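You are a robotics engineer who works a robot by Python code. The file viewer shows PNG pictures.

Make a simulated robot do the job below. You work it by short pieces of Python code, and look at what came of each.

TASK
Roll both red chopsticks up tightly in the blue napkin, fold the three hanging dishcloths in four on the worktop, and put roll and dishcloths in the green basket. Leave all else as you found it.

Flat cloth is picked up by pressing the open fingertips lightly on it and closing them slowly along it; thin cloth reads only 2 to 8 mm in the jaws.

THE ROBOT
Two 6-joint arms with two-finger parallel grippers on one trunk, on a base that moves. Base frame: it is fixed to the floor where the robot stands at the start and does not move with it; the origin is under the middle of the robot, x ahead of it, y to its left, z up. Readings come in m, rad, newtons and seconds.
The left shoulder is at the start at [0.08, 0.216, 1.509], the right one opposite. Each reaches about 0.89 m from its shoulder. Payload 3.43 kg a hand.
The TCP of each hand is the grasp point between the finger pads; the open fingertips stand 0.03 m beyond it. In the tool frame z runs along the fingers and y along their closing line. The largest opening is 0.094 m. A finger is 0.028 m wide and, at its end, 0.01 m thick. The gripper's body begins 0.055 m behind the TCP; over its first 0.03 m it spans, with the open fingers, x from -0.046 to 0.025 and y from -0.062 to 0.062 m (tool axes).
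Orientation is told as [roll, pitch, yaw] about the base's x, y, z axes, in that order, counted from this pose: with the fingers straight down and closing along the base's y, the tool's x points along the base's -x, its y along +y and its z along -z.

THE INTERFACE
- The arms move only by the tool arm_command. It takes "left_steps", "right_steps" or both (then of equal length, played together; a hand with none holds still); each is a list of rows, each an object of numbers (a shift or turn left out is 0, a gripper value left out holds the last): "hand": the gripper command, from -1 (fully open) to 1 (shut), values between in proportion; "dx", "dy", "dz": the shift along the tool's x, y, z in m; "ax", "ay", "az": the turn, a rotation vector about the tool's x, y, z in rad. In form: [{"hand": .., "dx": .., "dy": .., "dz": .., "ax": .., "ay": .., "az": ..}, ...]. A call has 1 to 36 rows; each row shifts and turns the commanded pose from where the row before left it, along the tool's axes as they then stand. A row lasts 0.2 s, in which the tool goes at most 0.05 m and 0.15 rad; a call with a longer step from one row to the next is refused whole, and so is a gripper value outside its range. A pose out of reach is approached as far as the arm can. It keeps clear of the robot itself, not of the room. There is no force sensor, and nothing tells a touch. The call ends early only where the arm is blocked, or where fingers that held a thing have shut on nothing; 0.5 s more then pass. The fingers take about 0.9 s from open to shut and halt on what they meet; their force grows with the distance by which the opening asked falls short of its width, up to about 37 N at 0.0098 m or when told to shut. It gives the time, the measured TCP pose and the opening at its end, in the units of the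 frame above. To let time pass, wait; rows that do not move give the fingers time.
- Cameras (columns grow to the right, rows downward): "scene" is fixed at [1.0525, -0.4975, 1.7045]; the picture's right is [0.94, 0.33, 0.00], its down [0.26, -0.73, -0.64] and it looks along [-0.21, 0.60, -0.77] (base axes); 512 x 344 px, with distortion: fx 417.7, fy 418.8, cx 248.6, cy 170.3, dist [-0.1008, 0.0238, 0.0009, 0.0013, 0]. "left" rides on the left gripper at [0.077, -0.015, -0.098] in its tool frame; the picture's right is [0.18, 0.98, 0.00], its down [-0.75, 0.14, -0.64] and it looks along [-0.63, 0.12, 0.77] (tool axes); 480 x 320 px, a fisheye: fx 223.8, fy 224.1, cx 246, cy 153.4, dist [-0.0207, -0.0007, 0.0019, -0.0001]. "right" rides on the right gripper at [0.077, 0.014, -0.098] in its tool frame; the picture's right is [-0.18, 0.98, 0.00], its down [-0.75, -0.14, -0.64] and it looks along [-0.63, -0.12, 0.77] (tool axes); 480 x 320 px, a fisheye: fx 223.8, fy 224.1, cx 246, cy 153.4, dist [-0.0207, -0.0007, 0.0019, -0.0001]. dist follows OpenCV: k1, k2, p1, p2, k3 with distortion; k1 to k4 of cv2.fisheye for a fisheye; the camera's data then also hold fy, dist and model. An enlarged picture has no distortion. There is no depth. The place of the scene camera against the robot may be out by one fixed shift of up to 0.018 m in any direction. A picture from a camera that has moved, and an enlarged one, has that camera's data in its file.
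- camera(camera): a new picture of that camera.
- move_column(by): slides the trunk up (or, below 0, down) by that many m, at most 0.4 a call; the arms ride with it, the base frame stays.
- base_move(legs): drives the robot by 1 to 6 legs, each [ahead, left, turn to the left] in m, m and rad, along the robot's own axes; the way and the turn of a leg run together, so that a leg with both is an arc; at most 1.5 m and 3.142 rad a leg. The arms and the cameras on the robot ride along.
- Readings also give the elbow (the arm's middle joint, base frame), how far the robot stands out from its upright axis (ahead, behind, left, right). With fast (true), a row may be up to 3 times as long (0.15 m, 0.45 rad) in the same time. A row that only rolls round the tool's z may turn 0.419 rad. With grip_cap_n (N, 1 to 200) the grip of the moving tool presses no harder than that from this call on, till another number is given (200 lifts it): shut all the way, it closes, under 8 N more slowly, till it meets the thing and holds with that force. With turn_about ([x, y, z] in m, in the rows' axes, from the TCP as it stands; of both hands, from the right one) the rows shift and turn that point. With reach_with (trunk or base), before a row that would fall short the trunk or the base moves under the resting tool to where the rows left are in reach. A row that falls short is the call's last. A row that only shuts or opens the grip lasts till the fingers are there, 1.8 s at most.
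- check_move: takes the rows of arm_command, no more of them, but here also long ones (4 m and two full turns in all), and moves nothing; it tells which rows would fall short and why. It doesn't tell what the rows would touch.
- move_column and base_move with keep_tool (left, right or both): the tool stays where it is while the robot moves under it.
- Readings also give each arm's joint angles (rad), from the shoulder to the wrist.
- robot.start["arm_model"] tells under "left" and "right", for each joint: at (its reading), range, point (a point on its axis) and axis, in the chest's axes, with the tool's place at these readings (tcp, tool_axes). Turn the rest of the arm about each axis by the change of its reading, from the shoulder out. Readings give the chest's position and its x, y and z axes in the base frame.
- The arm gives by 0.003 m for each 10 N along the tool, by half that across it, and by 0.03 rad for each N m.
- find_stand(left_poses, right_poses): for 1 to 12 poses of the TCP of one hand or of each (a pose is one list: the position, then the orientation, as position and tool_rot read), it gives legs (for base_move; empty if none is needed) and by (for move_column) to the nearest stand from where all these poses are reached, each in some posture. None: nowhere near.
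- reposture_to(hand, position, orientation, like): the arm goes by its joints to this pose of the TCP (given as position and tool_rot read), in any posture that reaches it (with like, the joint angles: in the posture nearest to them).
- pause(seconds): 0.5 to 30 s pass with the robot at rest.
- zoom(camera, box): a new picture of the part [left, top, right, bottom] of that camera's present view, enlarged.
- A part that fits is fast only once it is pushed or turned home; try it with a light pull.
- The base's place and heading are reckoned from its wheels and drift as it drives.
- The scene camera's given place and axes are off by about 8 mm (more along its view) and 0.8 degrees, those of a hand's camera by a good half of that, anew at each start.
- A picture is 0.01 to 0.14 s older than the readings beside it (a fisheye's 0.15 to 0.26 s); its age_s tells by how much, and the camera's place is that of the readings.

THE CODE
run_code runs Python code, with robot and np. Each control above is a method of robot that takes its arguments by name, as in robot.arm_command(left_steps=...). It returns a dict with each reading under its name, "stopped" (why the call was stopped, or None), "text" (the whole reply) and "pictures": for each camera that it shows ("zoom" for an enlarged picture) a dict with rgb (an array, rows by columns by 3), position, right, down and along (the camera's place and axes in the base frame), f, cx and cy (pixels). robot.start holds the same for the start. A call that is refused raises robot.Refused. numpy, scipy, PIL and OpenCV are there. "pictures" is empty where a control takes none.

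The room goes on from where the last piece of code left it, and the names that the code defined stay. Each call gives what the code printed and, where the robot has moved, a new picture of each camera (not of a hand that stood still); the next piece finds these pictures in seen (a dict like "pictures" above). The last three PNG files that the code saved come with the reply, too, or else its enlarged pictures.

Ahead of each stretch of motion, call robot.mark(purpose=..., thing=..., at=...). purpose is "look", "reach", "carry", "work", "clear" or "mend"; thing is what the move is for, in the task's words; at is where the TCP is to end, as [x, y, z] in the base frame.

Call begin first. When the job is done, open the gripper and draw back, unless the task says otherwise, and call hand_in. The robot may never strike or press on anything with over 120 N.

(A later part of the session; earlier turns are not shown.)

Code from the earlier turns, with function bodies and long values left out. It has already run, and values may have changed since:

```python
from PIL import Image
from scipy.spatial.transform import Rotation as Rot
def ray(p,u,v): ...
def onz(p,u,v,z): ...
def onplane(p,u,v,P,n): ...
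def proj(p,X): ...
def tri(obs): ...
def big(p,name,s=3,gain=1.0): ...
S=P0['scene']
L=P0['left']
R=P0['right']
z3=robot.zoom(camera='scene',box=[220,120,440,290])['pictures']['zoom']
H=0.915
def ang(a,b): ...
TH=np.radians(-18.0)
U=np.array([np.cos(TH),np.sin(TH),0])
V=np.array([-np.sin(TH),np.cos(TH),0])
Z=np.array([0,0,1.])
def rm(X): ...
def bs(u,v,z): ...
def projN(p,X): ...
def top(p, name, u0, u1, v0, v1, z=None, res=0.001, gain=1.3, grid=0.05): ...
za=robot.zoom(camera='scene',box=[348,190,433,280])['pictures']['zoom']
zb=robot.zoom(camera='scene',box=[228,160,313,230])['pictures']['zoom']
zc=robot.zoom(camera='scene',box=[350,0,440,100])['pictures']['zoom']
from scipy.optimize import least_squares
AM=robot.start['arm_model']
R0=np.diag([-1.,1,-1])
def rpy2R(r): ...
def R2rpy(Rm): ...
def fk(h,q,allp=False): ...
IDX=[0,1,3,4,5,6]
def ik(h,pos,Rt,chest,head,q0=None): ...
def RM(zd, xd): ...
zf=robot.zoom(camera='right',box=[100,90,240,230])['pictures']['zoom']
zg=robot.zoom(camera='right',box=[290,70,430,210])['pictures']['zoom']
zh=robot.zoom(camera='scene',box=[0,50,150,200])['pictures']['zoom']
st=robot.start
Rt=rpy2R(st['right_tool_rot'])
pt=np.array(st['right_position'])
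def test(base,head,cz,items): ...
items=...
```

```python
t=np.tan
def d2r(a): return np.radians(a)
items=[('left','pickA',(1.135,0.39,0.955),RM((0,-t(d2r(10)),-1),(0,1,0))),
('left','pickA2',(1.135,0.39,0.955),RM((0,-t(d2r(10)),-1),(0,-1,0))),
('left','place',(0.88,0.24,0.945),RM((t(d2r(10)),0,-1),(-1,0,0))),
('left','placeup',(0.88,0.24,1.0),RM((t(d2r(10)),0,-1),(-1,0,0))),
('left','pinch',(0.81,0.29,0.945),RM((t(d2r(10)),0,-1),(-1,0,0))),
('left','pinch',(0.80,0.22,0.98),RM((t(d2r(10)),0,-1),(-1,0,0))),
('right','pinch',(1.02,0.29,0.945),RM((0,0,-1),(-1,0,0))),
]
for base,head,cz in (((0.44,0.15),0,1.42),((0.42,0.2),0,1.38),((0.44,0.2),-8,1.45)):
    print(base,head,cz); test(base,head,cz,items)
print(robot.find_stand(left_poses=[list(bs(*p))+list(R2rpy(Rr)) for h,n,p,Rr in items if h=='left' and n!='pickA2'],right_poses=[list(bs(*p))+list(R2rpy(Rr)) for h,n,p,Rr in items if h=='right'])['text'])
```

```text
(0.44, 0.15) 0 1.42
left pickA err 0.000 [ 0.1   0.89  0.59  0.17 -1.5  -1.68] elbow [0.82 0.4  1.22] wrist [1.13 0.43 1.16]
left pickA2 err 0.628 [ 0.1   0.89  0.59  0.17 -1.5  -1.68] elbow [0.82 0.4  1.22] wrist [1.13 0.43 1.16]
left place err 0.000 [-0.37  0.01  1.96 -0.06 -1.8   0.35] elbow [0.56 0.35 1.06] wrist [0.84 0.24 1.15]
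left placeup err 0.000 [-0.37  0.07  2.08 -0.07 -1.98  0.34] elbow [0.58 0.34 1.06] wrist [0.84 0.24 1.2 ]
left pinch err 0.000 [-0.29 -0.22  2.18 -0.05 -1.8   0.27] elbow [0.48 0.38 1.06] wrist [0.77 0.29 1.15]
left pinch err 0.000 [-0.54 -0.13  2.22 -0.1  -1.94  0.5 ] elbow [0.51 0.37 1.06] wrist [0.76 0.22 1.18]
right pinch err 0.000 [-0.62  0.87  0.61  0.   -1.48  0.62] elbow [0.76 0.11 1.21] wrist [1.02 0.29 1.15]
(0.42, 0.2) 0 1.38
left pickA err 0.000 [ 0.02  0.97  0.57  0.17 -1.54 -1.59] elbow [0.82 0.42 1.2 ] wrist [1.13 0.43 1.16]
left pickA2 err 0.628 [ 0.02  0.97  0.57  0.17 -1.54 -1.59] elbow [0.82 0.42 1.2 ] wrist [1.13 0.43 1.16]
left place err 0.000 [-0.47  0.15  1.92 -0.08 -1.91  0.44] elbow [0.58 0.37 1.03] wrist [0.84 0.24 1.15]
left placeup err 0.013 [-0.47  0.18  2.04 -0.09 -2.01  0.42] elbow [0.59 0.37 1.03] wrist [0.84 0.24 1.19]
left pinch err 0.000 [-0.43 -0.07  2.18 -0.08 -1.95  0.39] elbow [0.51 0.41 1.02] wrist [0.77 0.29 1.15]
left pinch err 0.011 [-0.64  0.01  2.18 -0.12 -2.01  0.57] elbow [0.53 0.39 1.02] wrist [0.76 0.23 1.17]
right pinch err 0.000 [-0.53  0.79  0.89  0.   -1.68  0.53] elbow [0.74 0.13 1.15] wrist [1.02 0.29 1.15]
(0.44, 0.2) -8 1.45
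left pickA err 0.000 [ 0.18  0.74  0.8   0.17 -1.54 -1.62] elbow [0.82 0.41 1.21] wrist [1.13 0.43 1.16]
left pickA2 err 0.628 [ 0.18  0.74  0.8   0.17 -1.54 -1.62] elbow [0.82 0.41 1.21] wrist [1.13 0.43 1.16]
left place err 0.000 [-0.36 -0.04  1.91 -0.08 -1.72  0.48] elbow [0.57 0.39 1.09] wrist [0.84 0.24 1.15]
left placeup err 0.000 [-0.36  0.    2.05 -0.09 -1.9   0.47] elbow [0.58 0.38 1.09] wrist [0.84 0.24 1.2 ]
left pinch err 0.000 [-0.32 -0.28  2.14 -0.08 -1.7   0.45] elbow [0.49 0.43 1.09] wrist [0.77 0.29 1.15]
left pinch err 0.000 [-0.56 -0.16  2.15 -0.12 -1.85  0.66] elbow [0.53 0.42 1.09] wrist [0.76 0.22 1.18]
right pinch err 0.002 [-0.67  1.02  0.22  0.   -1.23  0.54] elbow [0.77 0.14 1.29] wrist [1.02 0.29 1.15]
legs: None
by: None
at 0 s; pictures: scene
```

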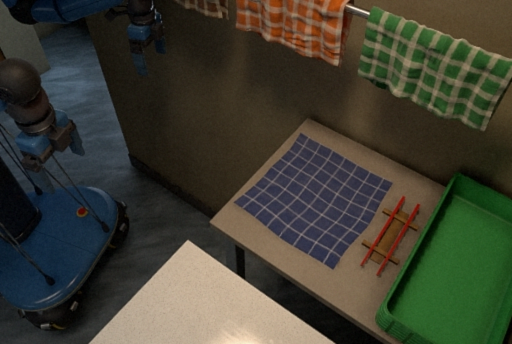

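```python
zr=robot.zoom(camera='right',box=[390,250,470,320])['pictures']['zoom']
big(zr,'a.png',1,1.6)
for a,b in [(1300,910),(1325,898),(1305,935)]:
    print([rm(onplane(R,a/3,b/3,bs(0,v,0),V)) for v in (0.5,0.53,0.56)])
zl=robot.zoom(camera='left',box=[0,190,110,310])['pictures']['zoom']
zs=robot.zoom(camera='right',box=[0,150,130,290])['pictures']['zoom']
big(zl,'b.png',1,1);big(zs,'c.png',1,1)
for a,b in [(48,550),(235,768),(335,805)]: print(rm(onz(R,a/3,b/3,H)))
for a,b in [(228,800),(190,775),(120,750),(70,715)]: print(rm(onz(L,a/3,b/3,H)))
```

```text
[array([0.8313, 0.5   , 1.1722]), array([0.8553, 0.53  , 1.1725]), array([0.8792, 0.56  , 1.1728])]
[array([0.804, 0.5  , 1.173]), array([0.8262, 0.53  , 1.1733]), array([0.8484, 0.56  , 1.1737])]
[array([0.8327, 0.5   , 1.1946]), array([0.8567, 0.53  , 1.1964]), array([0.8807, 0.56  , 1.1981])]
[ 0.8776 -0.6446  0.915 ]
[ 1.3649 -0.6236  0.915 ]
[ 1.3894 -0.4443  0.915 ]
[1.3901 0.127  0.915 ]
[1.3425 0.0678 0.915 ]
[ 1.4676 -0.1122  0.915 ]
[ 1.4393 -0.2188  0.915 ]
at 0 s; pictures: a.png, b.png, c.png
```

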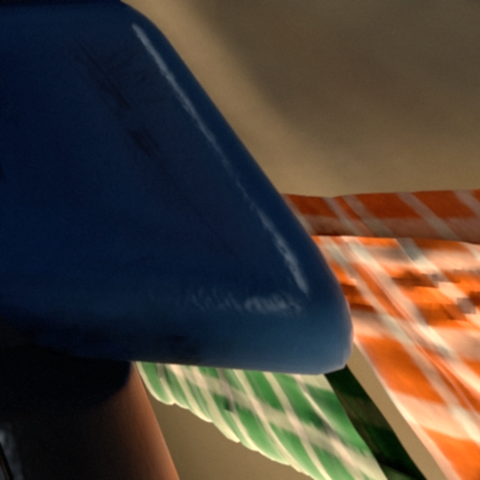

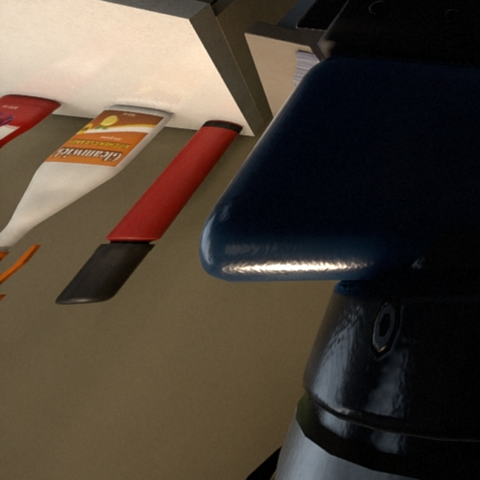

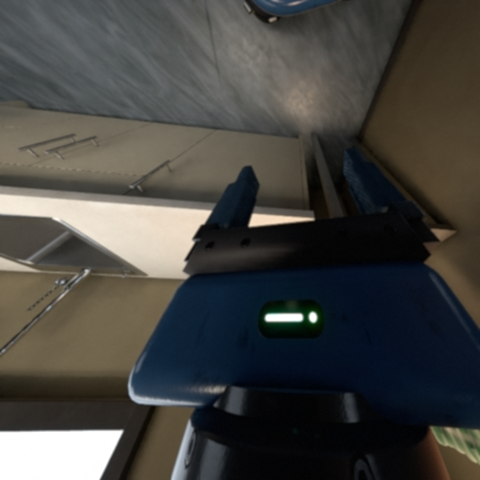

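```python
for a,b in [(357,345),(448,478),(330,238),(470,240),(470,190),(328,378),(385,478)]:
    print((a,b),[rm(onplane(zr,a,b,bs(0,v,0),V)) for v in (0.5,0.53,0.56)])
print([rm(onplane(S,1030/3,60/3,bs(0,v,0),V)) for v in (0.5,0.53,0.56)])
from scipy.spatial.transform import Slerp
ST=dict(robot.start); CMD={}; GR={'left':-1.0,'right':-1.0}
def upd(r,sync=()):
    ST.update({k:v for k,v in r.items() if k!='pictures'})
    for h in sync: CMD[h]=meas(h)
    return r
def meas(h): return np.array(ST[h+'_position'],float),rpy2R(ST[h+'_tool_rot'])
for h in ('left','right'): CMD[h]=meas(h)
def G(gap): return float(np.clip(1-2*gap/0.094,-1,1))
def plan(wps,vmax=0.04,wmax=0.12,ease=True):
    # wps: {hand:[(pos_room,R,grip or None),...]}; optional 'n':[rows per leg]
    hs=[h for h in ('left','right') if h in wps]; K=len(wps[hs[0]])
    cur={h:(CMD[h][0].copy(),CMD[h][1].copy(),GR[h]) for h in hs}; out={h:[] for h in hs}
    for k in range(K):
        tg={}; n=1
        for h in hs:
            p,Rr,g=wps[h][k]; p=cur[h][0] if p is None else bs(*p); Rr=cur[h][1] if Rr is None else Rr; g=cur[h][2] if g is None else g
            tg[h]=(p,Rr,g); a=Rot.from_matrix(cur[h][1].T@Rr).magnitude()
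            n=max(n,int(np.ceil(np.linalg.norm(p-cur[h][0])/vmax-1e-6)),int(np.ceil(a/wmax-1e-6)))
        if 'n' in wps and wps['n'][k]: n=max(n,wps['n'][k])
        for h in hs:
            rv=Rot.from_matrix(cur[h][1].T@tg[h][1]).as_rotvec()
            for i in range(1,n+1):
                s=i/n
                out[h].append((cur[h][0]+s*(tg[h][0]-cur[h][0]),cur[h][1]@Rot.from_rotvec(s*rv).as_matrix(),cur[h][2]+s*(tg[h][2]-cur[h][2])))
            cur[h]=tg[h]
    return out
def torows(h,seq):
    p,Rr=CMD[h]; rows=[]
    for p2,R2,g in seq:
        d=Rr.T@(p2-p); a=Rot.from_matrix(Rr.T@R2).as_rotvec()
        rows.append(dict(hand=float(np.clip(g,-1,1)),dx=float(d[0]),dy=float(d[1]),dz=float(d[2]),ax=float(a[0]),ay=float(a[1]),az=float(a[2]))); p,Rr=p2,R2
    return rows
def report(hs=('left','right')):
    for h in hs:
        p,Rr=meas(h); print(h,rm(p),'dev',(rm(p-CMD[h][0])*1000).round(1),'ang %.3f'%Rot.from_matrix(Rr.T@CMD[h][1]).magnitude(),'gap',ST[h+'_finger_gap'],'q',np.array(ST[h+'_joint angles'])[IDX].round(2))
    print('t',ST['time'],'chest',rm(np.array(ST['chest position'])))
def play(out,**kw):
    hs=list(out); N=len(out[hs[0]]); nch=int(np.ceil(N/36)); m=int(np.ceil(N/nch))
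    for i in range(0,N,m):
        args={h+'_steps':torows(h,out[h][i:i+m]) for h in hs}
        r=upd(robot.arm_command(**args,**kw))
        for h in hs:
            CMD[h]=out[h][i:i+m][-1][:2]; GR[h]=out[h][i:i+m][-1][2]
        bad=r['stopped'] or any(np.linalg.norm(meas(h)[0]-CMD[h][0])>0.012 for h in hs)
        if bad:
            print('STOP',r['stopped'],r['text'][:600]); report(hs)
            for h in hs: CMD[h]=meas(h)
            raise RuntimeError('stopped')
    report(hs); return r
def go(vmax=0.04,wmax=0.12,kw={},**wps): return play(plan(wps,vmax,wmax),**kw)
def head(): return ST['robot x, y, heading'][2]
def sim(out,chest=None,hd=None,every=3):
    chest=np.array(ST['chest position']) if chest is None else chest; hd=head() if hd is None else hd
    for h in out:
        q=np.array(ST[h+'_joint angles']); N=len(out[h])
        for i,(p,Rr,g) in enumerate(out[h]):
            q,e,P=ik(h,p,Rr,chest,hd,q)
            if i%every==every-1 or i==N-1 or e>0.002: print(h,i,rm(p).round(3),'err %.3f'%e,q[IDX].round(2),'el',rm(P[3]).round(2),'wr',rm(P[5]).round(2))
def cam(c): return robot.camera(camera=c)['pictures'][c]
def zoom(c,box): return robot.zoom(camera=c,box=[int(round(x)) for x in box])['pictures']['zoom']
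```

```text
(357, 345) [array([0.8624, 0.5   , 1.246 ]), array([0.8883, 0.53  , 1.2509]), array([0.9142, 0.56  , 1.2559])]
(448, 478) [array([0.8624, 0.5   , 1.2923]), array([0.8884, 0.53  , 1.3002]), array([0.9143, 0.56  , 1.3081])]
(330, 238) [array([0.8237, 0.5   , 1.1929]), array([0.8472, 0.53  , 1.1945]), array([0.8706, 0.56  , 1.1961])]
(470, 240) [array([0.7389, 0.5   , 1.1888]), array([0.7569, 0.53  , 1.1902]), array([0.775 , 0.56  , 1.1915])]
(470, 190) [array([0.715, 0.5  , 1.167]), array([0.7315, 0.53  , 1.167 ]), array([0.7481, 0.56  , 1.1669])]
(328, 378) [array([0.9045, 0.5   , 1.267 ]), array([0.9331, 0.53  , 1.2733]), array([0.9617, 0.56  , 1.2797])]
(385, 478) [array([0.9085, 0.5   , 1.3045]), array([0.9374, 0.53  , 1.3131]), array([0.9662, 0.56  , 1.3218])]
[array([0.8734, 0.5   , 1.3032]), array([0.8604, 0.53  , 1.2847]), array([0.8474, 0.56  , 1.2661])]
at 0 s; pictures: none, as the robot has not moved
```

```python
robot.mark(purpose='reach',thing='red chopsticks',at=list(bs(0.924,0.44,1.02)))
r=upd(robot.base_move(legs=[[0.2,0,-0.310],[0.245,0.103,0]]),('left','right'))
print(r['text']); report()
P1={c:cam(c) for c in ('scene','left','right')}
big(P1['left'],'l.png',3,1.3);big(P1['right'],'r.png',3,1.0);big(P1['scene'],'s.png',3,1.5)
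```

```text
time: 5.5
left_position: [1.0036, 0.1315, 1.0196]
left_tool_rot: [-0.002, 0.002, -0.323]
left_finger_gap: 0.0941
left_joint angles: [0.229, 0.154, 0.0, 1.751, 0.0, -1.906, -0.229]
left_elbow: [0.692, 0.161, 1.156]
right_position: [0.9055, -0.2958, 1.0694]
right_tool_rot: [0.0, -0.002, -0.323]
right_finger_gap: 0.0941
right_joint angles: [-0.195, 0.297, 0.0, 1.716, 0.0, -2.011, 0.197]
right_elbow: [0.604, -0.257, 1.173]
trunk travel left (down, up): [-0.84, 0.0]
robot x, y, heading: [0.4568, -0.0115, -0.322]
stands out: [0.56, 0.39, 0.38, 0.36]
chest position: [0.4576, -0.0096, 1.5084]
chest axes: [[0.9483, -0.3174, -0.0008], [0.3174, 0.9483, -0.0004], [0.0008, 0.0001, 1.0]]
left [0.9138 0.4352 1.0196] dev [0. 0. 0.] ang 0.000 gap 0.0941 q [ 0.23  0.15  1.75  0.   -1.91 -0.23]
right [ 0.9526 -0.0015  1.0694] dev [0. 0. 0.] ang 0.000 gap 0.0941 q [-0.2   0.3   1.72  0.   -2.01  0.2 ]
t 5.5 chest [0.4382 0.1323 1.5084]
at 5 s; pictures: scene, right, left, l.png, r.png, s.png
```

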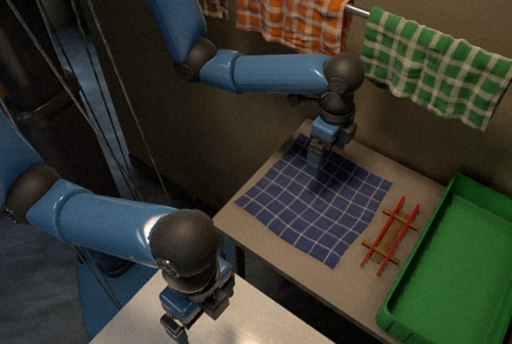

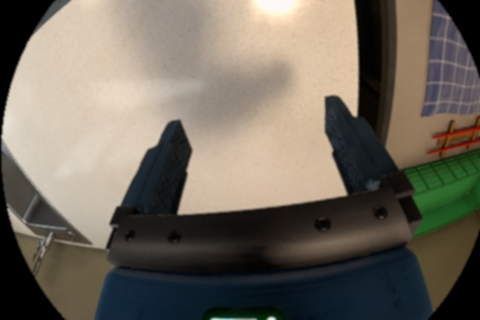

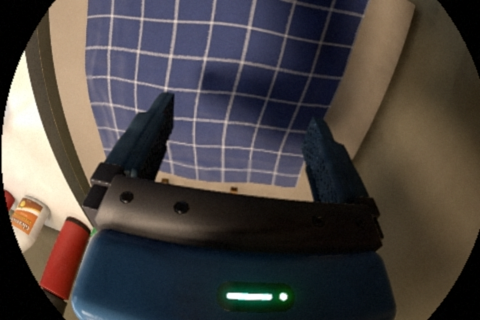

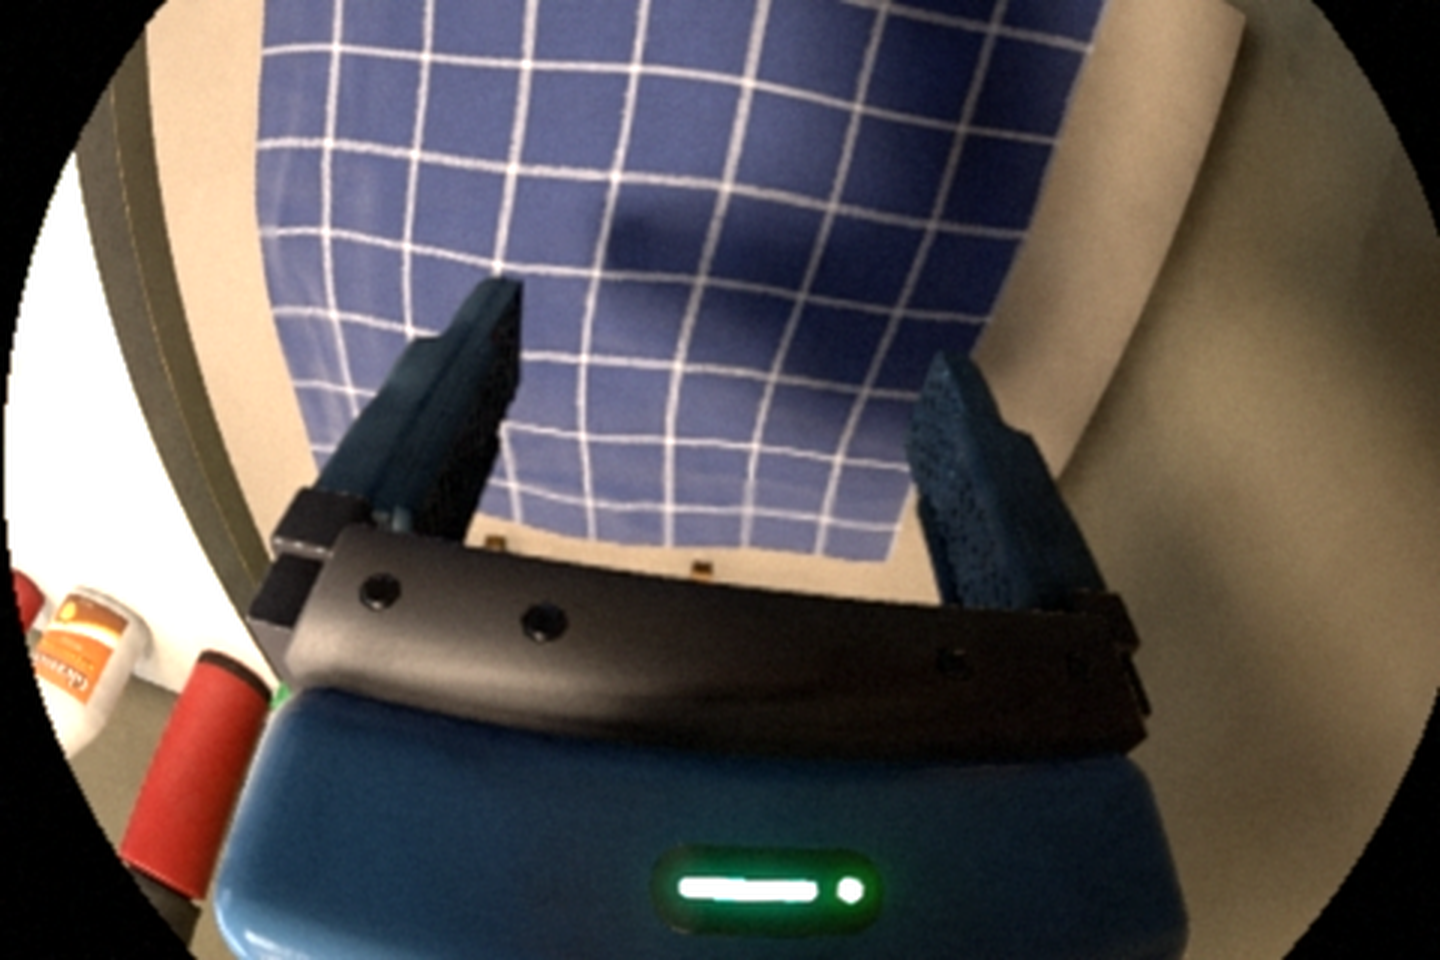

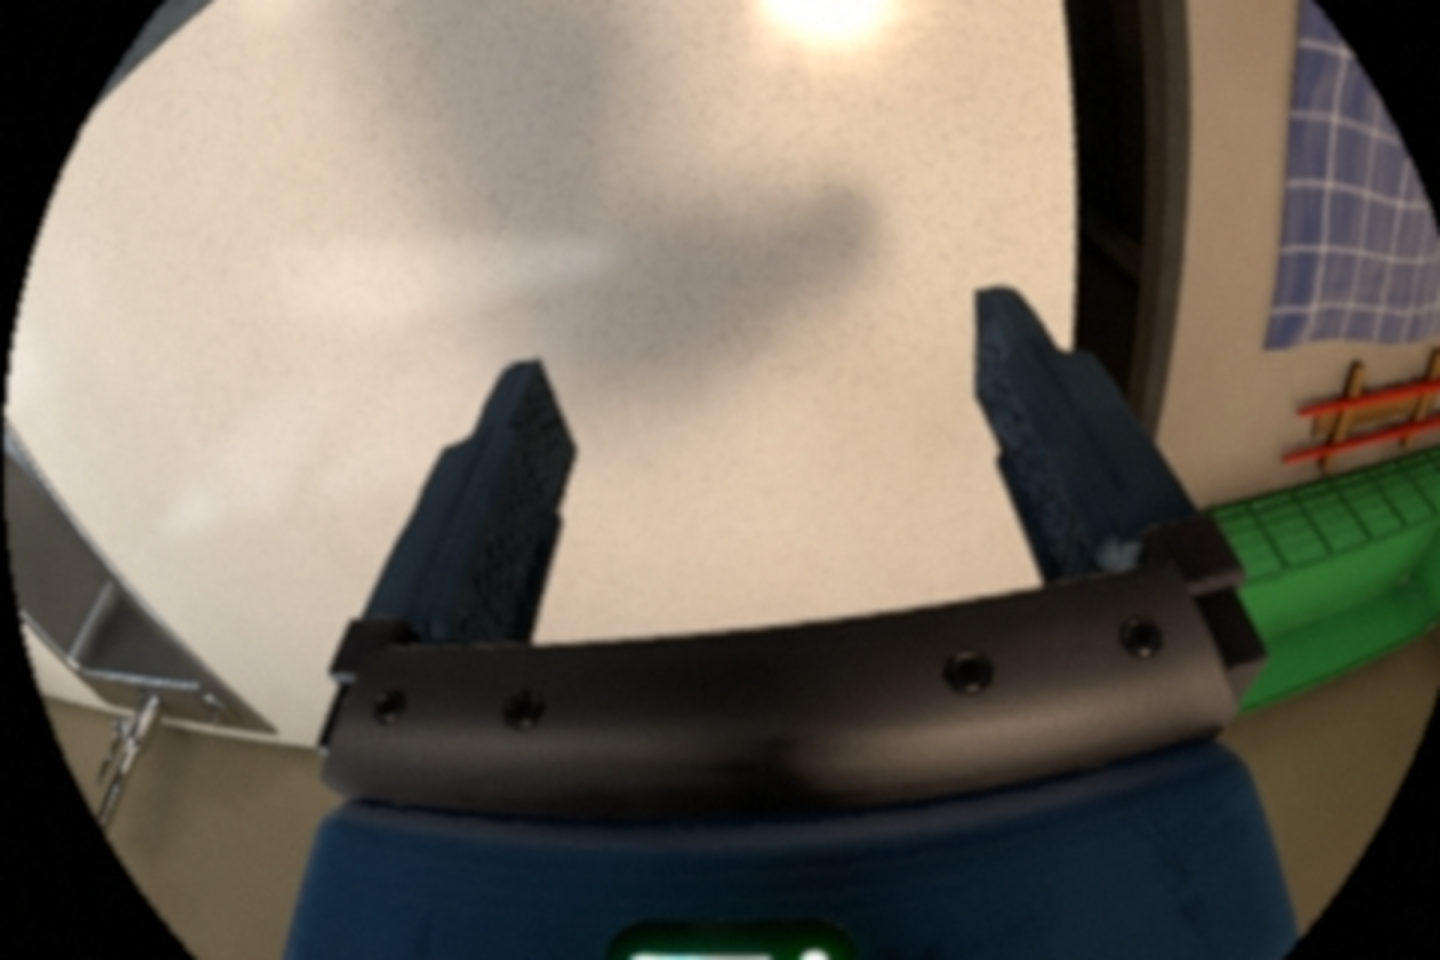

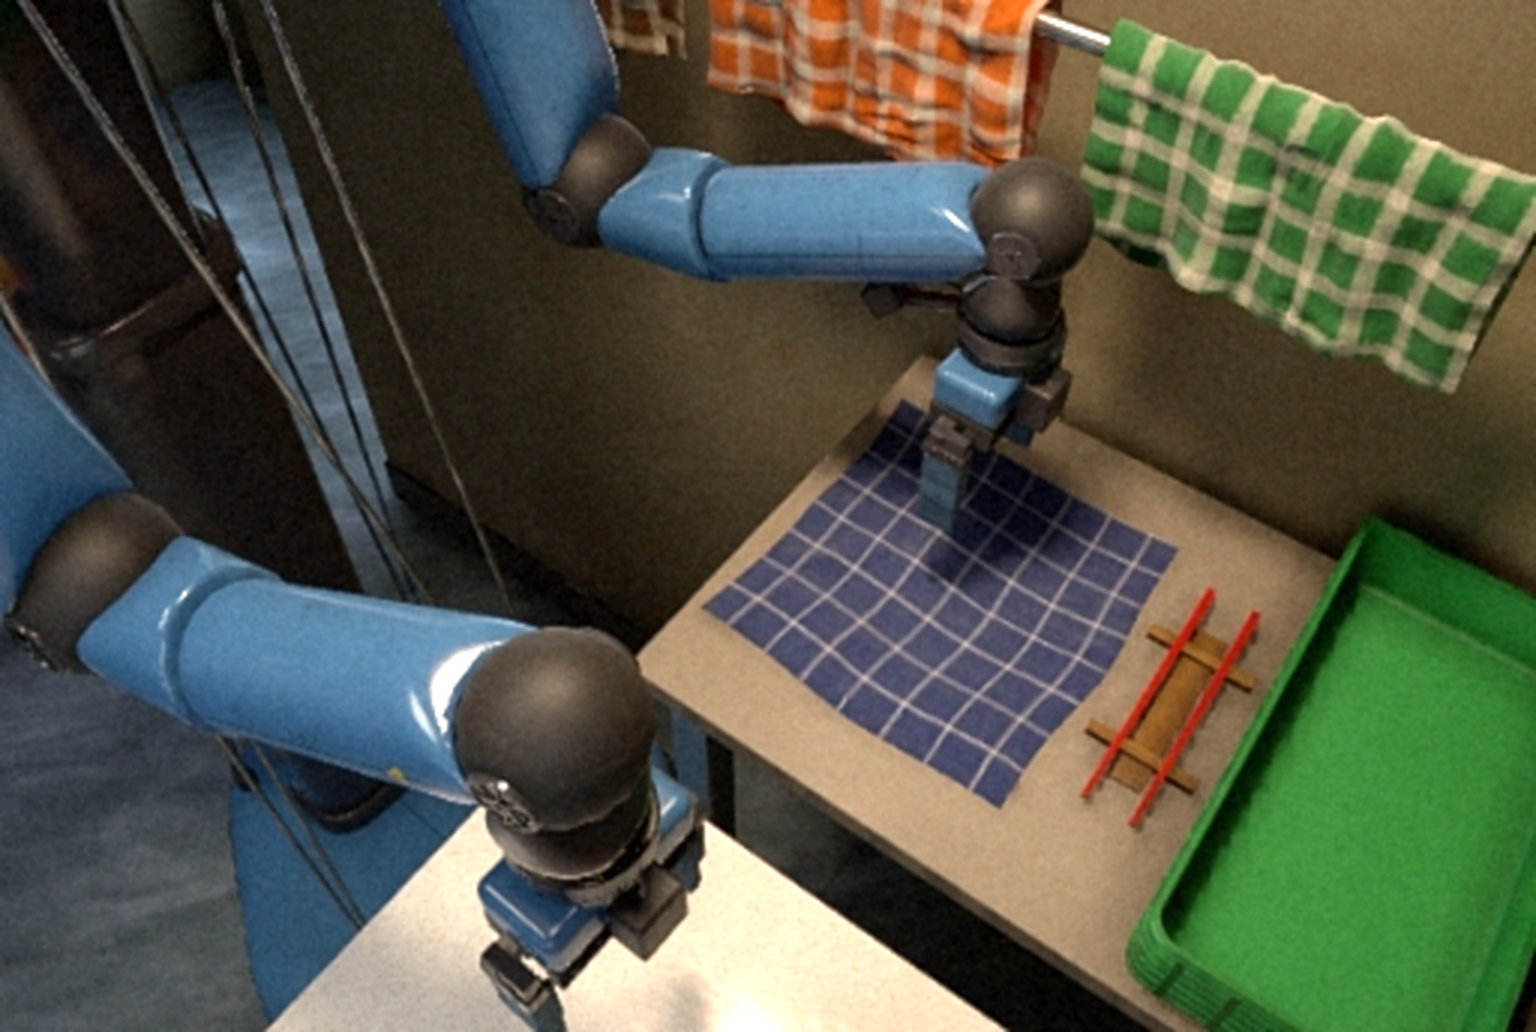

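```python
def intool(h,p,a,b,y):
    pt,Rt=meas(h); X=onplane(p,a,b,pt+Rt[:,1]*y,Rt[:,1]); return Rt.T@(X-pt)
for a,b,y in [(940,352,.047),(903,440,.047),(522,282,-.047),(521,382,-.047)]: print('L',intool('left',P1['left'],a/3-1/3,b/3-1/3,y))
for a,b,y in [(540,360,-.047),(577,448,-.047),(976,290,.047),(977,392,.047)]: print('R',intool('right',P1['right'],a/3-1/3,b/3-1/3,y))
ZL1=zoom('left',[130,70,210,150]);ZL2=zoom('left',[275,95,355,175])
ZR1=zoom('right',[140,100,220,180]);ZR2=zoom('right',[295,75,375,155])
def mont(ps,name,gain=1.5,s=1):
    ims=[np.clip(p['rgb']*float(gain),0,255).astype(np.uint8) if isinstance(p,dict) else p for p in ps]
    hh=max(i.shape[0] for i in ims); ims=[np.pad(i,((0,hh-i.shape[0]),(0,0),(0,0))) for i in ims]
    a=np.hstack(ims); Image.fromarray(a).resize((int(a.shape[1]*s),int(a.shape[0]*s)),Image.LANCZOS).save(name)
mont([ZL1,ZL2],'a.png',1.8,1.5);mont([ZR1,ZR2],'b.png',1.5,1.5)
print({a:(b if a!='rgb' else b.shape) for a,b in ZL1.items()})
mont([top(P1['left'],None,0.74,1.2,0.18,0.64),top(P1['right'],None,0.74,1.2,0.18,0.64),top(S,None,0.74,1.2,0.18,0.64)],'c.png',1,1.1)
```

```text
L [0.0084 0.047  0.0365]
L [-0.0193  0.047   0.0371]
L [ 0.017  -0.047   0.0204]
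L [-0.0073 -0.047   0.0205]
R [ 0.0059 -0.047   0.0361]
R [-0.0221 -0.047   0.0367]
R [0.0218 0.047  0.0061]
R [0.0006 0.047  0.0047]
{'position': array([0.9265, 0.142 , 1.1175]), 'right': array([ 0.1362,  0.9907, -0.0007]), 'down': array([ 0.7612, -0.1043,  0.64  ]), 'along': array([ 0.634 , -0.0878, -0.7684]), 'f': 1074.4, 'cx': 654.6, 'cy': 483.4, 'age_s': 0.194, 'rgb': (480, 480, 3)}
at 5 s; pictures: a.png, b.png, c.png
```

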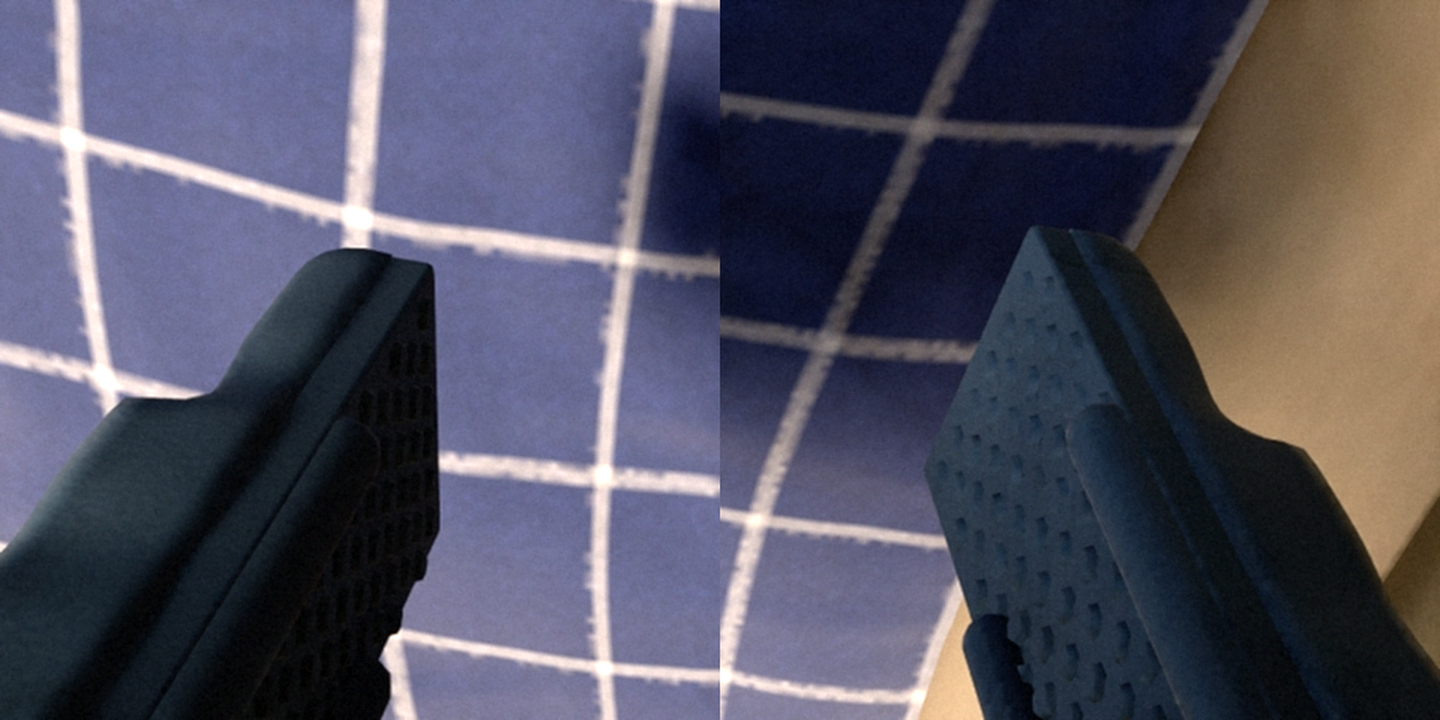

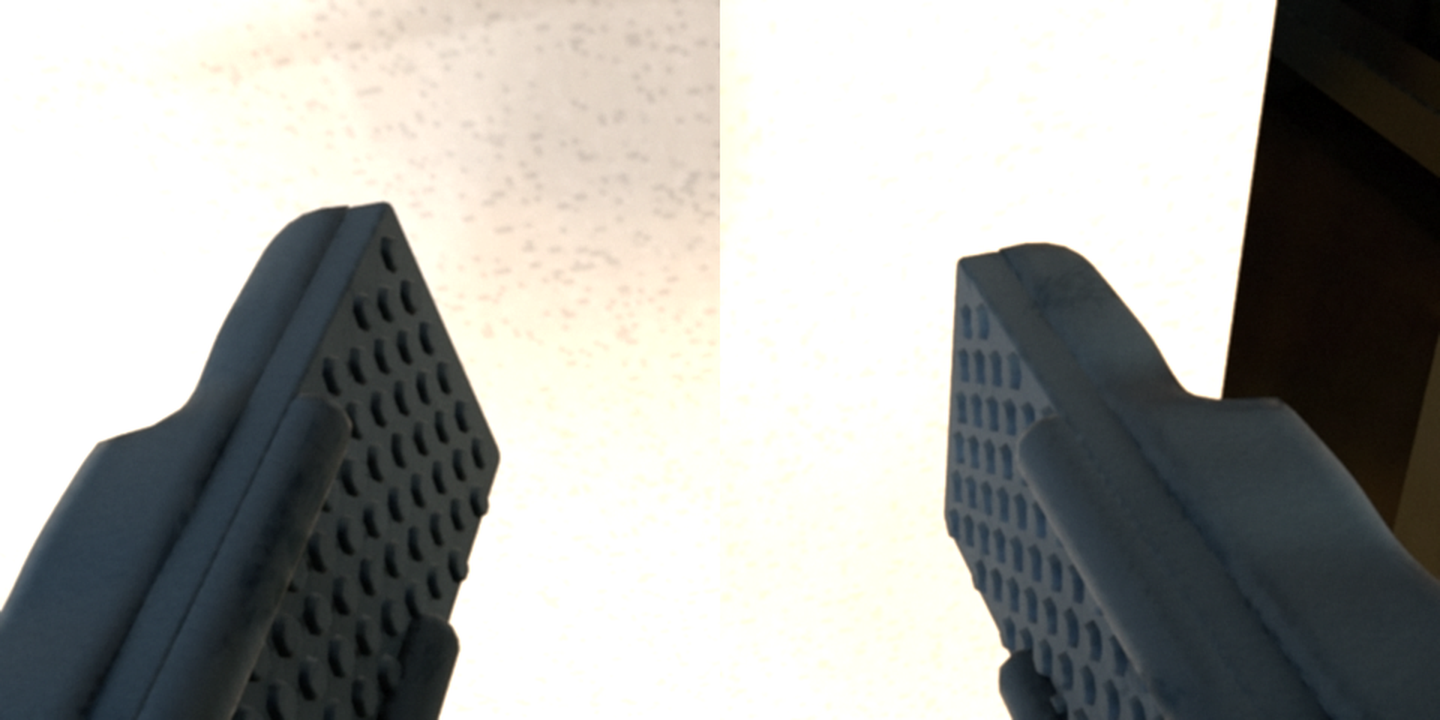

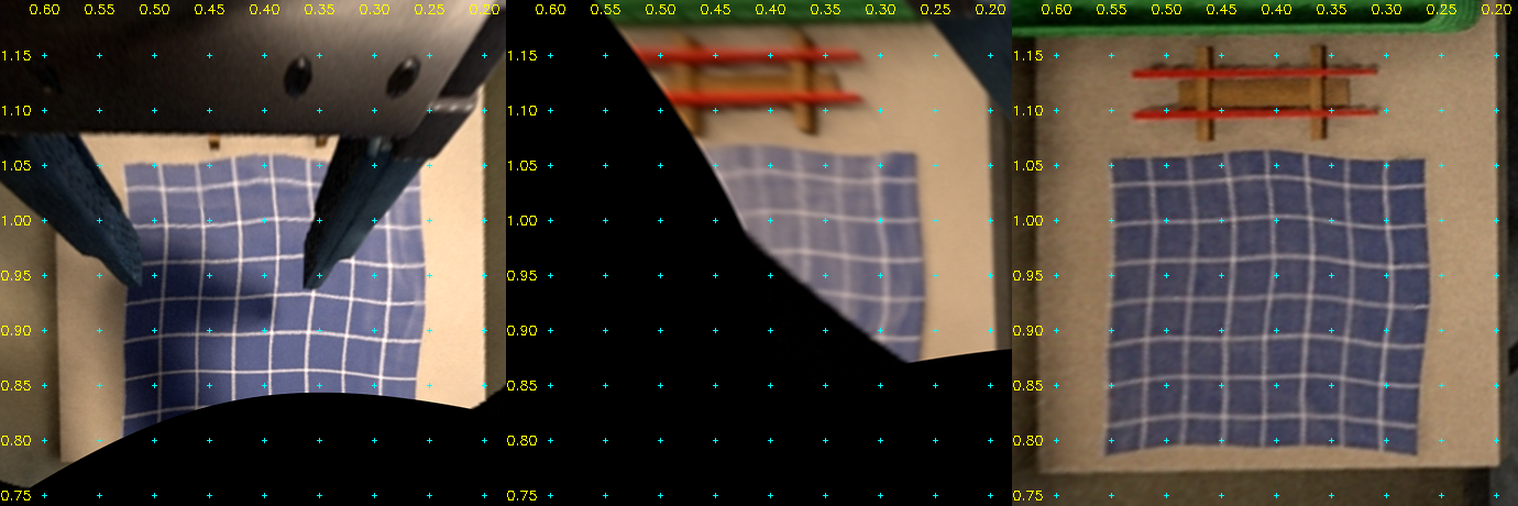

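```python
VIEWS=[('left',P1['left'],meas('left')),('right',P1['right'],meas('right'))]
TIPS=[('left',ZL1,meas('left'),[(433/1.5,263/1.5,1,-1),(440/1.5,532/1.5,-1,-1)],0.0941),('left',ZL2,meas('left'),[((1032-720)/1.5,225/1.5,1,1),((923-720)/1.5,468/1.5,-1,1)],0.0941),
('right',ZR1,meas('right'),[(389/1.5,201/1.5,1,-1),(501/1.5,459/1.5,-1,-1)],0.0941),('right',ZR2,meas('right'),[((958-720)/1.5,259/1.5,1,1),((945-720)/1.5,523/1.5,-1,1)],0.0941)]
RP=RM((0,0,-1),(0,1,0)); RD=RM((0,0,-1),(-1,0,0))
o=plan(dict(left=[((1.09,0.375,1.08),RP,G(0.024))]),wmax=0.14); sim(o)
robot.mark(purpose='reach',thing='red chopstick',at=list(bs(1.09,0.375,1.0)))
play(o)
VIEWS.append(('left',cam('left'),meas('left')))
upd(robot.move_column(by=-0.08),('left','right')); report()
VIEWS.append(('left',cam('left'),meas('left')));VIEWS.append(('right',cam('right'),meas('right')))
big(VIEWS[2][1],'a.png',3,1.3);big(VIEWS[3][1],'b.png',3,1.3)
```

```text
left 2 [0.958 0.42  1.035] err 0.000 [ 0.17  0.27  1.64  0.   -1.91 -0.56] el [0.65 0.37 1.17] wr [0.96 0.42 1.24]
left 5 [1.002 0.405 1.05 ] err 0.000 [ 0.13  0.39  1.5   0.   -1.9  -0.91] el [0.69 0.37 1.19] wr [1.   0.41 1.25]
left 8 [1.046 0.39  1.065] err 0.000 [ 0.09  0.52  1.34  0.   -1.86 -1.26] el [0.73 0.36 1.21] wr [1.05 0.39 1.27]
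left 11 [1.09  0.375 1.08 ] err 0.000 [ 0.06  0.67  1.14  0.   -1.81 -1.62] el [0.77 0.36 1.25] wr [1.09 0.37 1.29]
left [1.0895 0.3742 1.0808] dev [-0.5 -0.8  0.8] ang 0.004 gap 0.0239 q [ 0.06  0.67  1.14  0.   -1.81 -1.62]
t 8.4 chest [0.4376 0.1318 1.5084]
left [1.09   0.3745 1.0009] dev [0. 0. 0.] ang 0.000 gap 0.0239 q [ 0.06  0.67  1.14  0.   -1.81 -1.61]
right [ 0.9525 -0.0022  0.9905] dev [0. 0. 0.] ang 0.000 gap 0.0941 q [-0.2   0.3   1.72  0.   -2.01  0.2 ]
t 9.9 chest [0.4376 0.1319 1.4281]
at 10 s; pictures: scene, right, left, a.png, b.png
```

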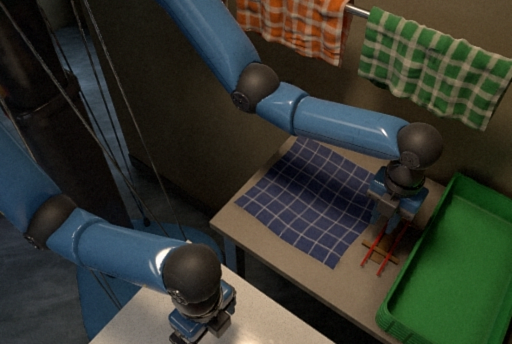

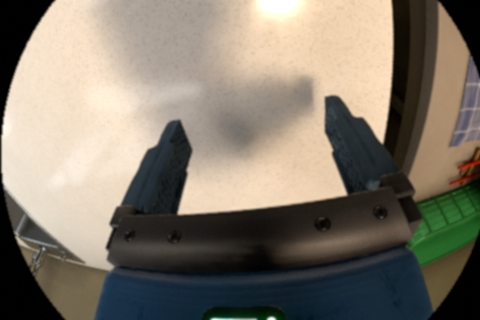

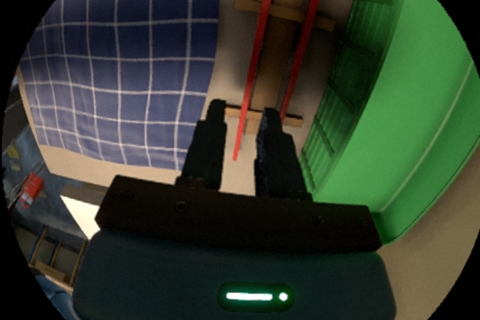

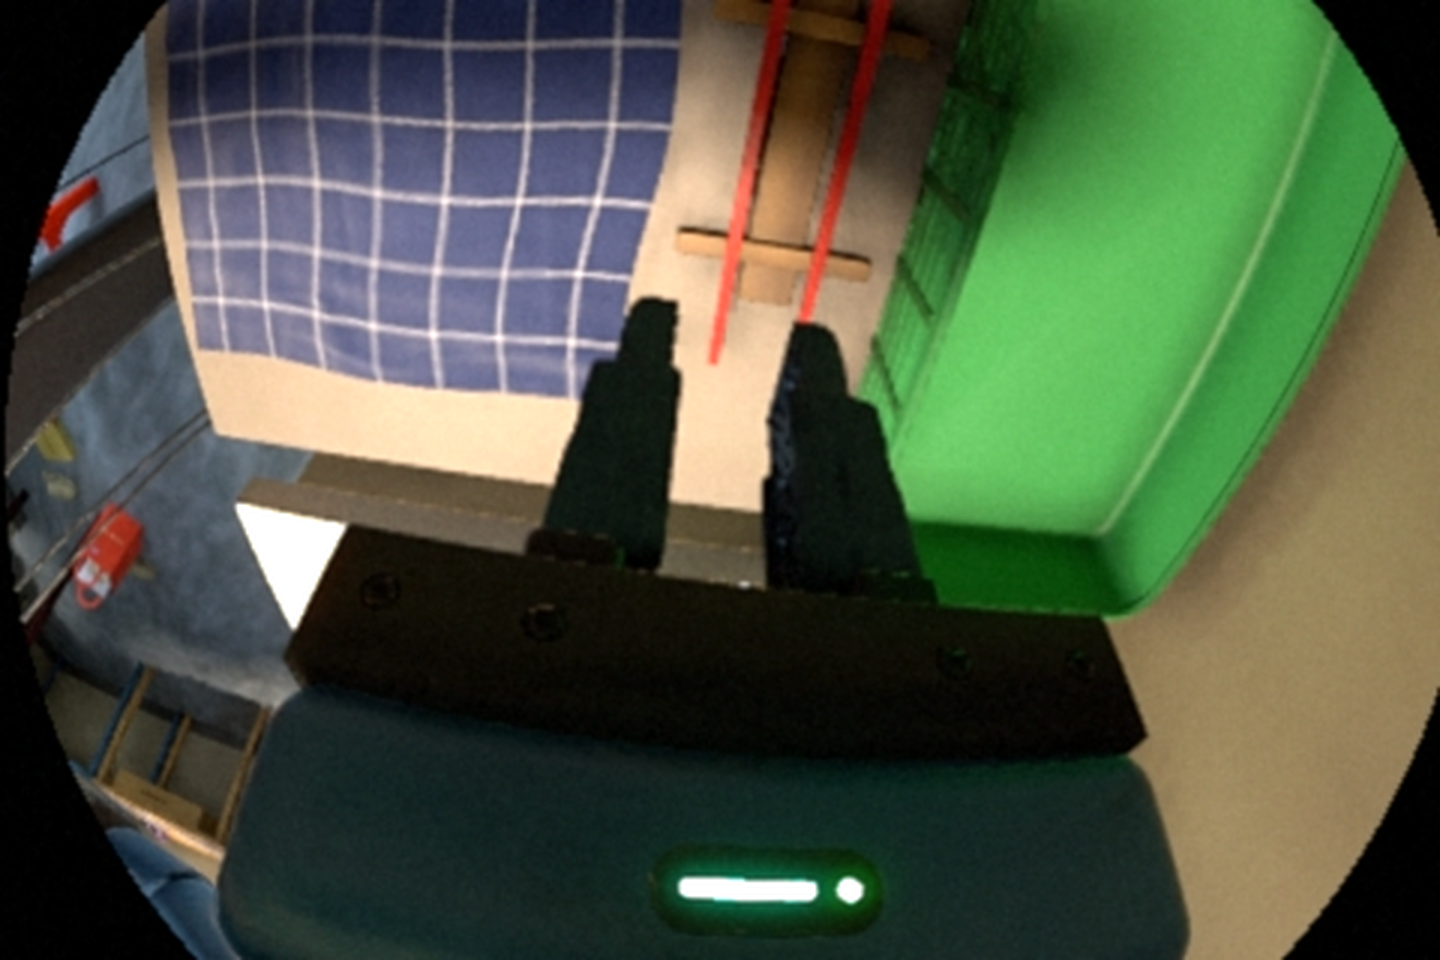

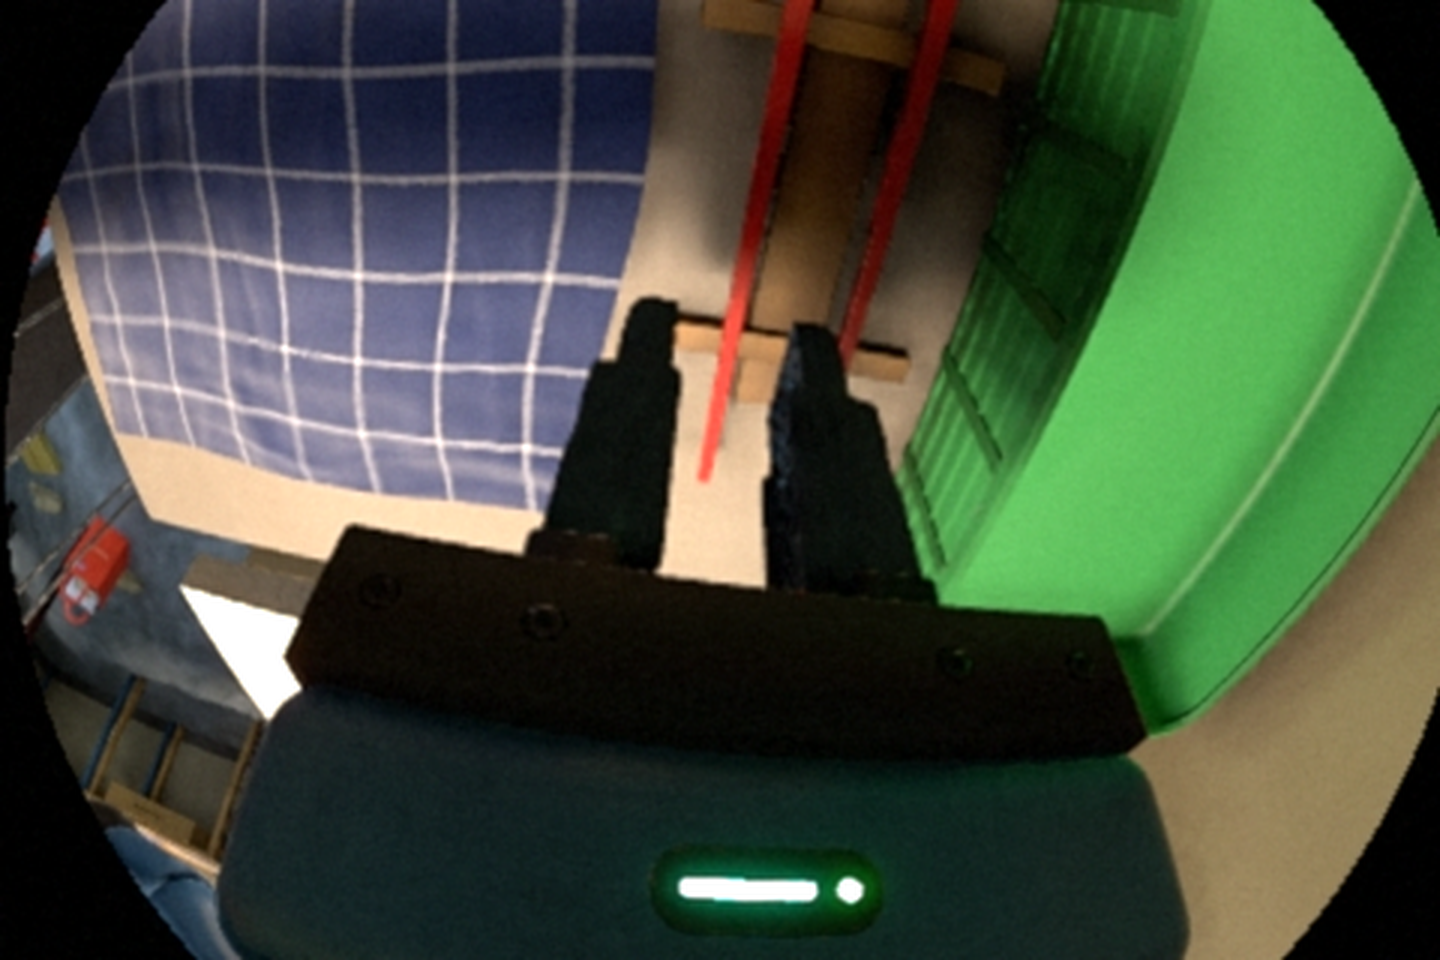

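```python
from scipy import ndimage as ndi
from scipy.signal import fftconvolve
def crosses(p,z=H):
    u0,u1,v0,v1=0.76,1.09,0.22,0.58; res=0.0005
    im=top(p,None,u0,u1,v0,v1,z=z,res=res,gain=1,grid=0).astype(float)
    g=np.log(im[...,0]+im[...,1]+10)
    h=-ndi.gaussian_filter(g,(3,9),order=(2,0)); v=-ndi.gaussian_filter(g,(9,3),order=(0,2))
    c=np.sqrt(np.clip(h,0,None)*np.clip(v,0,None))
    valid=ndi.minimum_filter(im.sum(2),21)>25
    pk=(c==ndi.maximum_filter(c,41))&(c>0.002)&valid
    out=[]
    for r_,c_ in zip(*np.nonzero(pk)):
        X=bs(u1-r_*res,v1-c_*res,z); out.append((rm(X),proj(p,X),c[r_,c_]))
    return out
ref=[x for x in crosses(z3) if 0.805<x[0][0]<1.045 and 0.285<x[0][1]<0.535]
print(len(ref))
REF=np.array([x[0] for x in ref])
def tocam(p,pose):
    pt,Rt=pose
    return Rt
CAL={k:np.zeros(6) for k in ('left','right','scene')}
def fix(p,name,cal=None):
    c=CAL[name] if cal is None else cal
    A=np.stack([p['right'],p['down'],p['along']],1); B=A@Rot.from_rotvec(c[3:]).as_matrix()
    q=dict(p); q['position']=np.array(p['position'])+A@c[:3]; q['right'],q['down'],q['along']=B.T
    return q
ZS=zoom('scene',[220,120,440,290])
def associate(first):
    OBS=[('scene',z3,np.arange(len(ref)),np.array([x[1] for x in ref]))]
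    for name,p,pose in VIEWS:
        q=fix(p,name); d=crosses(q,z=H if first else np.median(PT[:,2])); ii=[];uv=[]
        RR=REF if first else PT
        for X,px,c in d:
            Y=X[:2].copy()
            if first and name=='left': Y=Y+np.array([0,0.008+0.05*(X[1]-0.26)]) if p is VIEWS[0][1] else Y+np.array([0,0.008])
            k=np.argmin(np.linalg.norm(RR[:,:2]-Y,axis=1)); e=np.linalg.norm(RR[k,:2]-Y)
            if e<(0.012 if first else 0.004): ii.append(k);uv.append(px)
        print(name,len(d),len(ii))
        if ii: OBS.append((name,p,np.array(ii),np.array(uv)))
    return OBS
def bundle(OBS):
    n=len(REF)
    def f(x):
        cal=dict(left=x[:6],right=x[6:12],scene=x[12:18]); w=x[18]; zt=x[19]; zm=x[20]; P=x[21:].reshape(n,3); Pb=P[:,:1]*U+P[:,1:2]*V+P[:,2:]*Z
        rs=[]
        for name,p,ii,uv in OBS:
            a,b=projN(fix(p,name,cal[name]),Pb[ii]); rs.append(((np.stack([a,b],1)-uv)/0.5).ravel())
        for name,p,(pt,Rt),ls,gap in TIPS:
            q=fix(p,name,cal[name])
            for a,b,sx,sy in ls: rs.append((proj(q,pt+Rt@np.array([sx*w/2,sy*gap/2,zt]))-[a,b])/3)
        rs+= [x[:3]/0.004,x[3:6]/0.008,x[6:9]/0.004,x[9:12]/0.008,x[12:15]/0.02,x[15:18]/0.015,[(w-0.026)/0.003,(zt-0.03)/0.002],(P[:,2]-zm)/0.002]
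        return np.concatenate(rs)
    x0=np.r_[CAL['left'],CAL['right'],CAL['scene'],0.026,0.03,H,(REF if 'PT' not in globals() else PT).ravel()]
    s=least_squares(f,x0,loss='soft_l1',f_scale=1.5,max_nfev=30,x_scale=0.01)
    return s
OBS=associate(True); s=bundle(OBS)
for it in range(2):
    x=s.x; CAL.update(left=x[:6],right=x[6:12],scene=x[12:18]); PT=x[21:].reshape(-1,3)
    print(CAL,x[18:21],'med res',np.median(np.abs(s.fun)),PT[:,2].std())
    if it==0: OBS=associate(False); s=bundle(OBS)
```

```text
117
left 119 67
right 25 15
left 123 59
left 106 60
right 4 1
{'left': array([ 0.0016,  0.0014, -0.0029,  0.0086,  0.0073,  0.003 ]), 'right': array([-0.0051, -0.0025,  0.0034,  0.0077, -0.0043, -0.0066]), 'scene': array([ 0.0072,  0.0055,  0.0213, -0.0067, -0.0116, -0.003 ])} [0.0272 0.0296 0.9117] med res 0.2759715936837779 0.0019510560640872106
left 129 60
right 26 14
left 125 55
left 104 48
right 6 1
{'left': array([ 0.0015,  0.0013, -0.0031,  0.0082,  0.008 ,  0.0035]), 'right': array([-0.0052, -0.0024,  0.0034,  0.0086, -0.0041, -0.0067]), 'scene': array([ 0.0043,  0.0057,  0.0233, -0.0071, -0.0084, -0.0049])} [0.0272 0.0296 0.9117] med res 0.1585330910260628 0.001012273759685819
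at 10 s; pictures: 031_zoom.png
```

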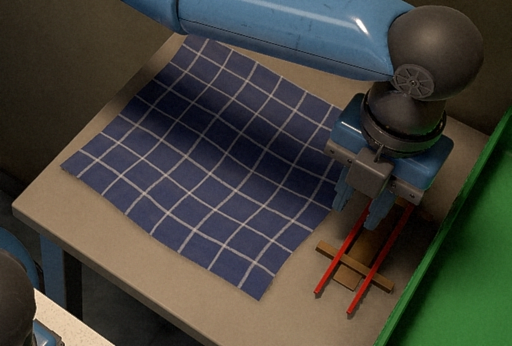

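```python
def crosses(p,z=H):
    u0,u1,v0,v1=0.76,1.09,0.22,0.58; res=0.0005
    im=top(p,None,u0,u1,v0,v1,z=z,res=res,gain=1,grid=0).astype(float)
    g=np.log(im[...,0]+im[...,1]+10)
    h=-ndi.gaussian_filter(g,(3,9),order=(2,0),truncate=6); v=-ndi.gaussian_filter(g,(9,3),order=(0,2),truncate=6)
    c=np.sqrt(np.clip(h,0,None)*np.clip(v,0,None))
    valid=ndi.minimum_filter(im.sum(2),21)>25
    pk=(c==ndi.maximum_filter(c,81))&(c>0.004)&valid
    out=[]
    for r_,c_ in zip(*np.nonzero(pk)):
        X=bs(u1-r_*res,v1-c_*res,z); out.append((rm(X),proj(p,X),c[r_,c_]))
    return out
ref=[x for x in crosses(z3) if 0.805<x[0][0]<1.045 and 0.285<x[0][1]<0.535]
print(len(ref)); REF=np.array([x[0] for x in ref])
S3=fix(z3,'scene'); PT=np.array([rm(onz(S3,*x[1],0.9117)) for x in ref])
for it in range(2):
    OBS=associate(False); s=bundle(OBS)
    x=s.x; CAL.update(left=x[:6],right=x[6:12],scene=x[12:18]); PT=x[21:].reshape(-1,3)
    print(CAL,x[18:21],'med res',np.median(np.abs(s.fun)),np.percentile(np.abs(s.fun),95),PT[:,2].std())
mont([top(fix(VIEWS[k][1],'left'),None,0.74,1.2,0.18,0.64,z=0.911) for k in (0,2)]+[top(fix(S,'scene'),None,0.74,1.2,0.18,0.64,z=0.911)],'c.png',1,1.1)
zs=zoom('left',[170,0,350,180]); big(zs,'a.png',2,1.8)
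```

```text
49
left 47 33
right 6 6
left 44 28
left 35 30
right 0 0
{'left': array([ 0.0017,  0.0013, -0.0029,  0.008 ,  0.0065,  0.0046]), 'right': array([-0.0054, -0.0022,  0.0036,  0.0101, -0.0029, -0.0063]), 'scene': array([ 0.005 ,  0.0015,  0.022 , -0.0112, -0.0093, -0.0032])} [0.0271 0.0296 0.9116] med res 0.14702903365071052 0.5620867043938005 0.0006497659312536747
left 48 33
right 6 6
left 43 28
left 35 30
right 0 0
{'left': array([ 0.0018,  0.0013, -0.0029,  0.0081,  0.0062,  0.0043]), 'right': array([-0.0053, -0.0021,  0.0036,  0.0102, -0.003 , -0.0067]), 'scene': array([ 0.0049,  0.0022,  0.0219, -0.0104, -0.0092, -0.003 ])} [0.0271 0.0296 0.9117] med res 0.14547451271010914 0.5924450756958798 0.0006727075075584585
at 10 s; pictures: c.png, a.png
```

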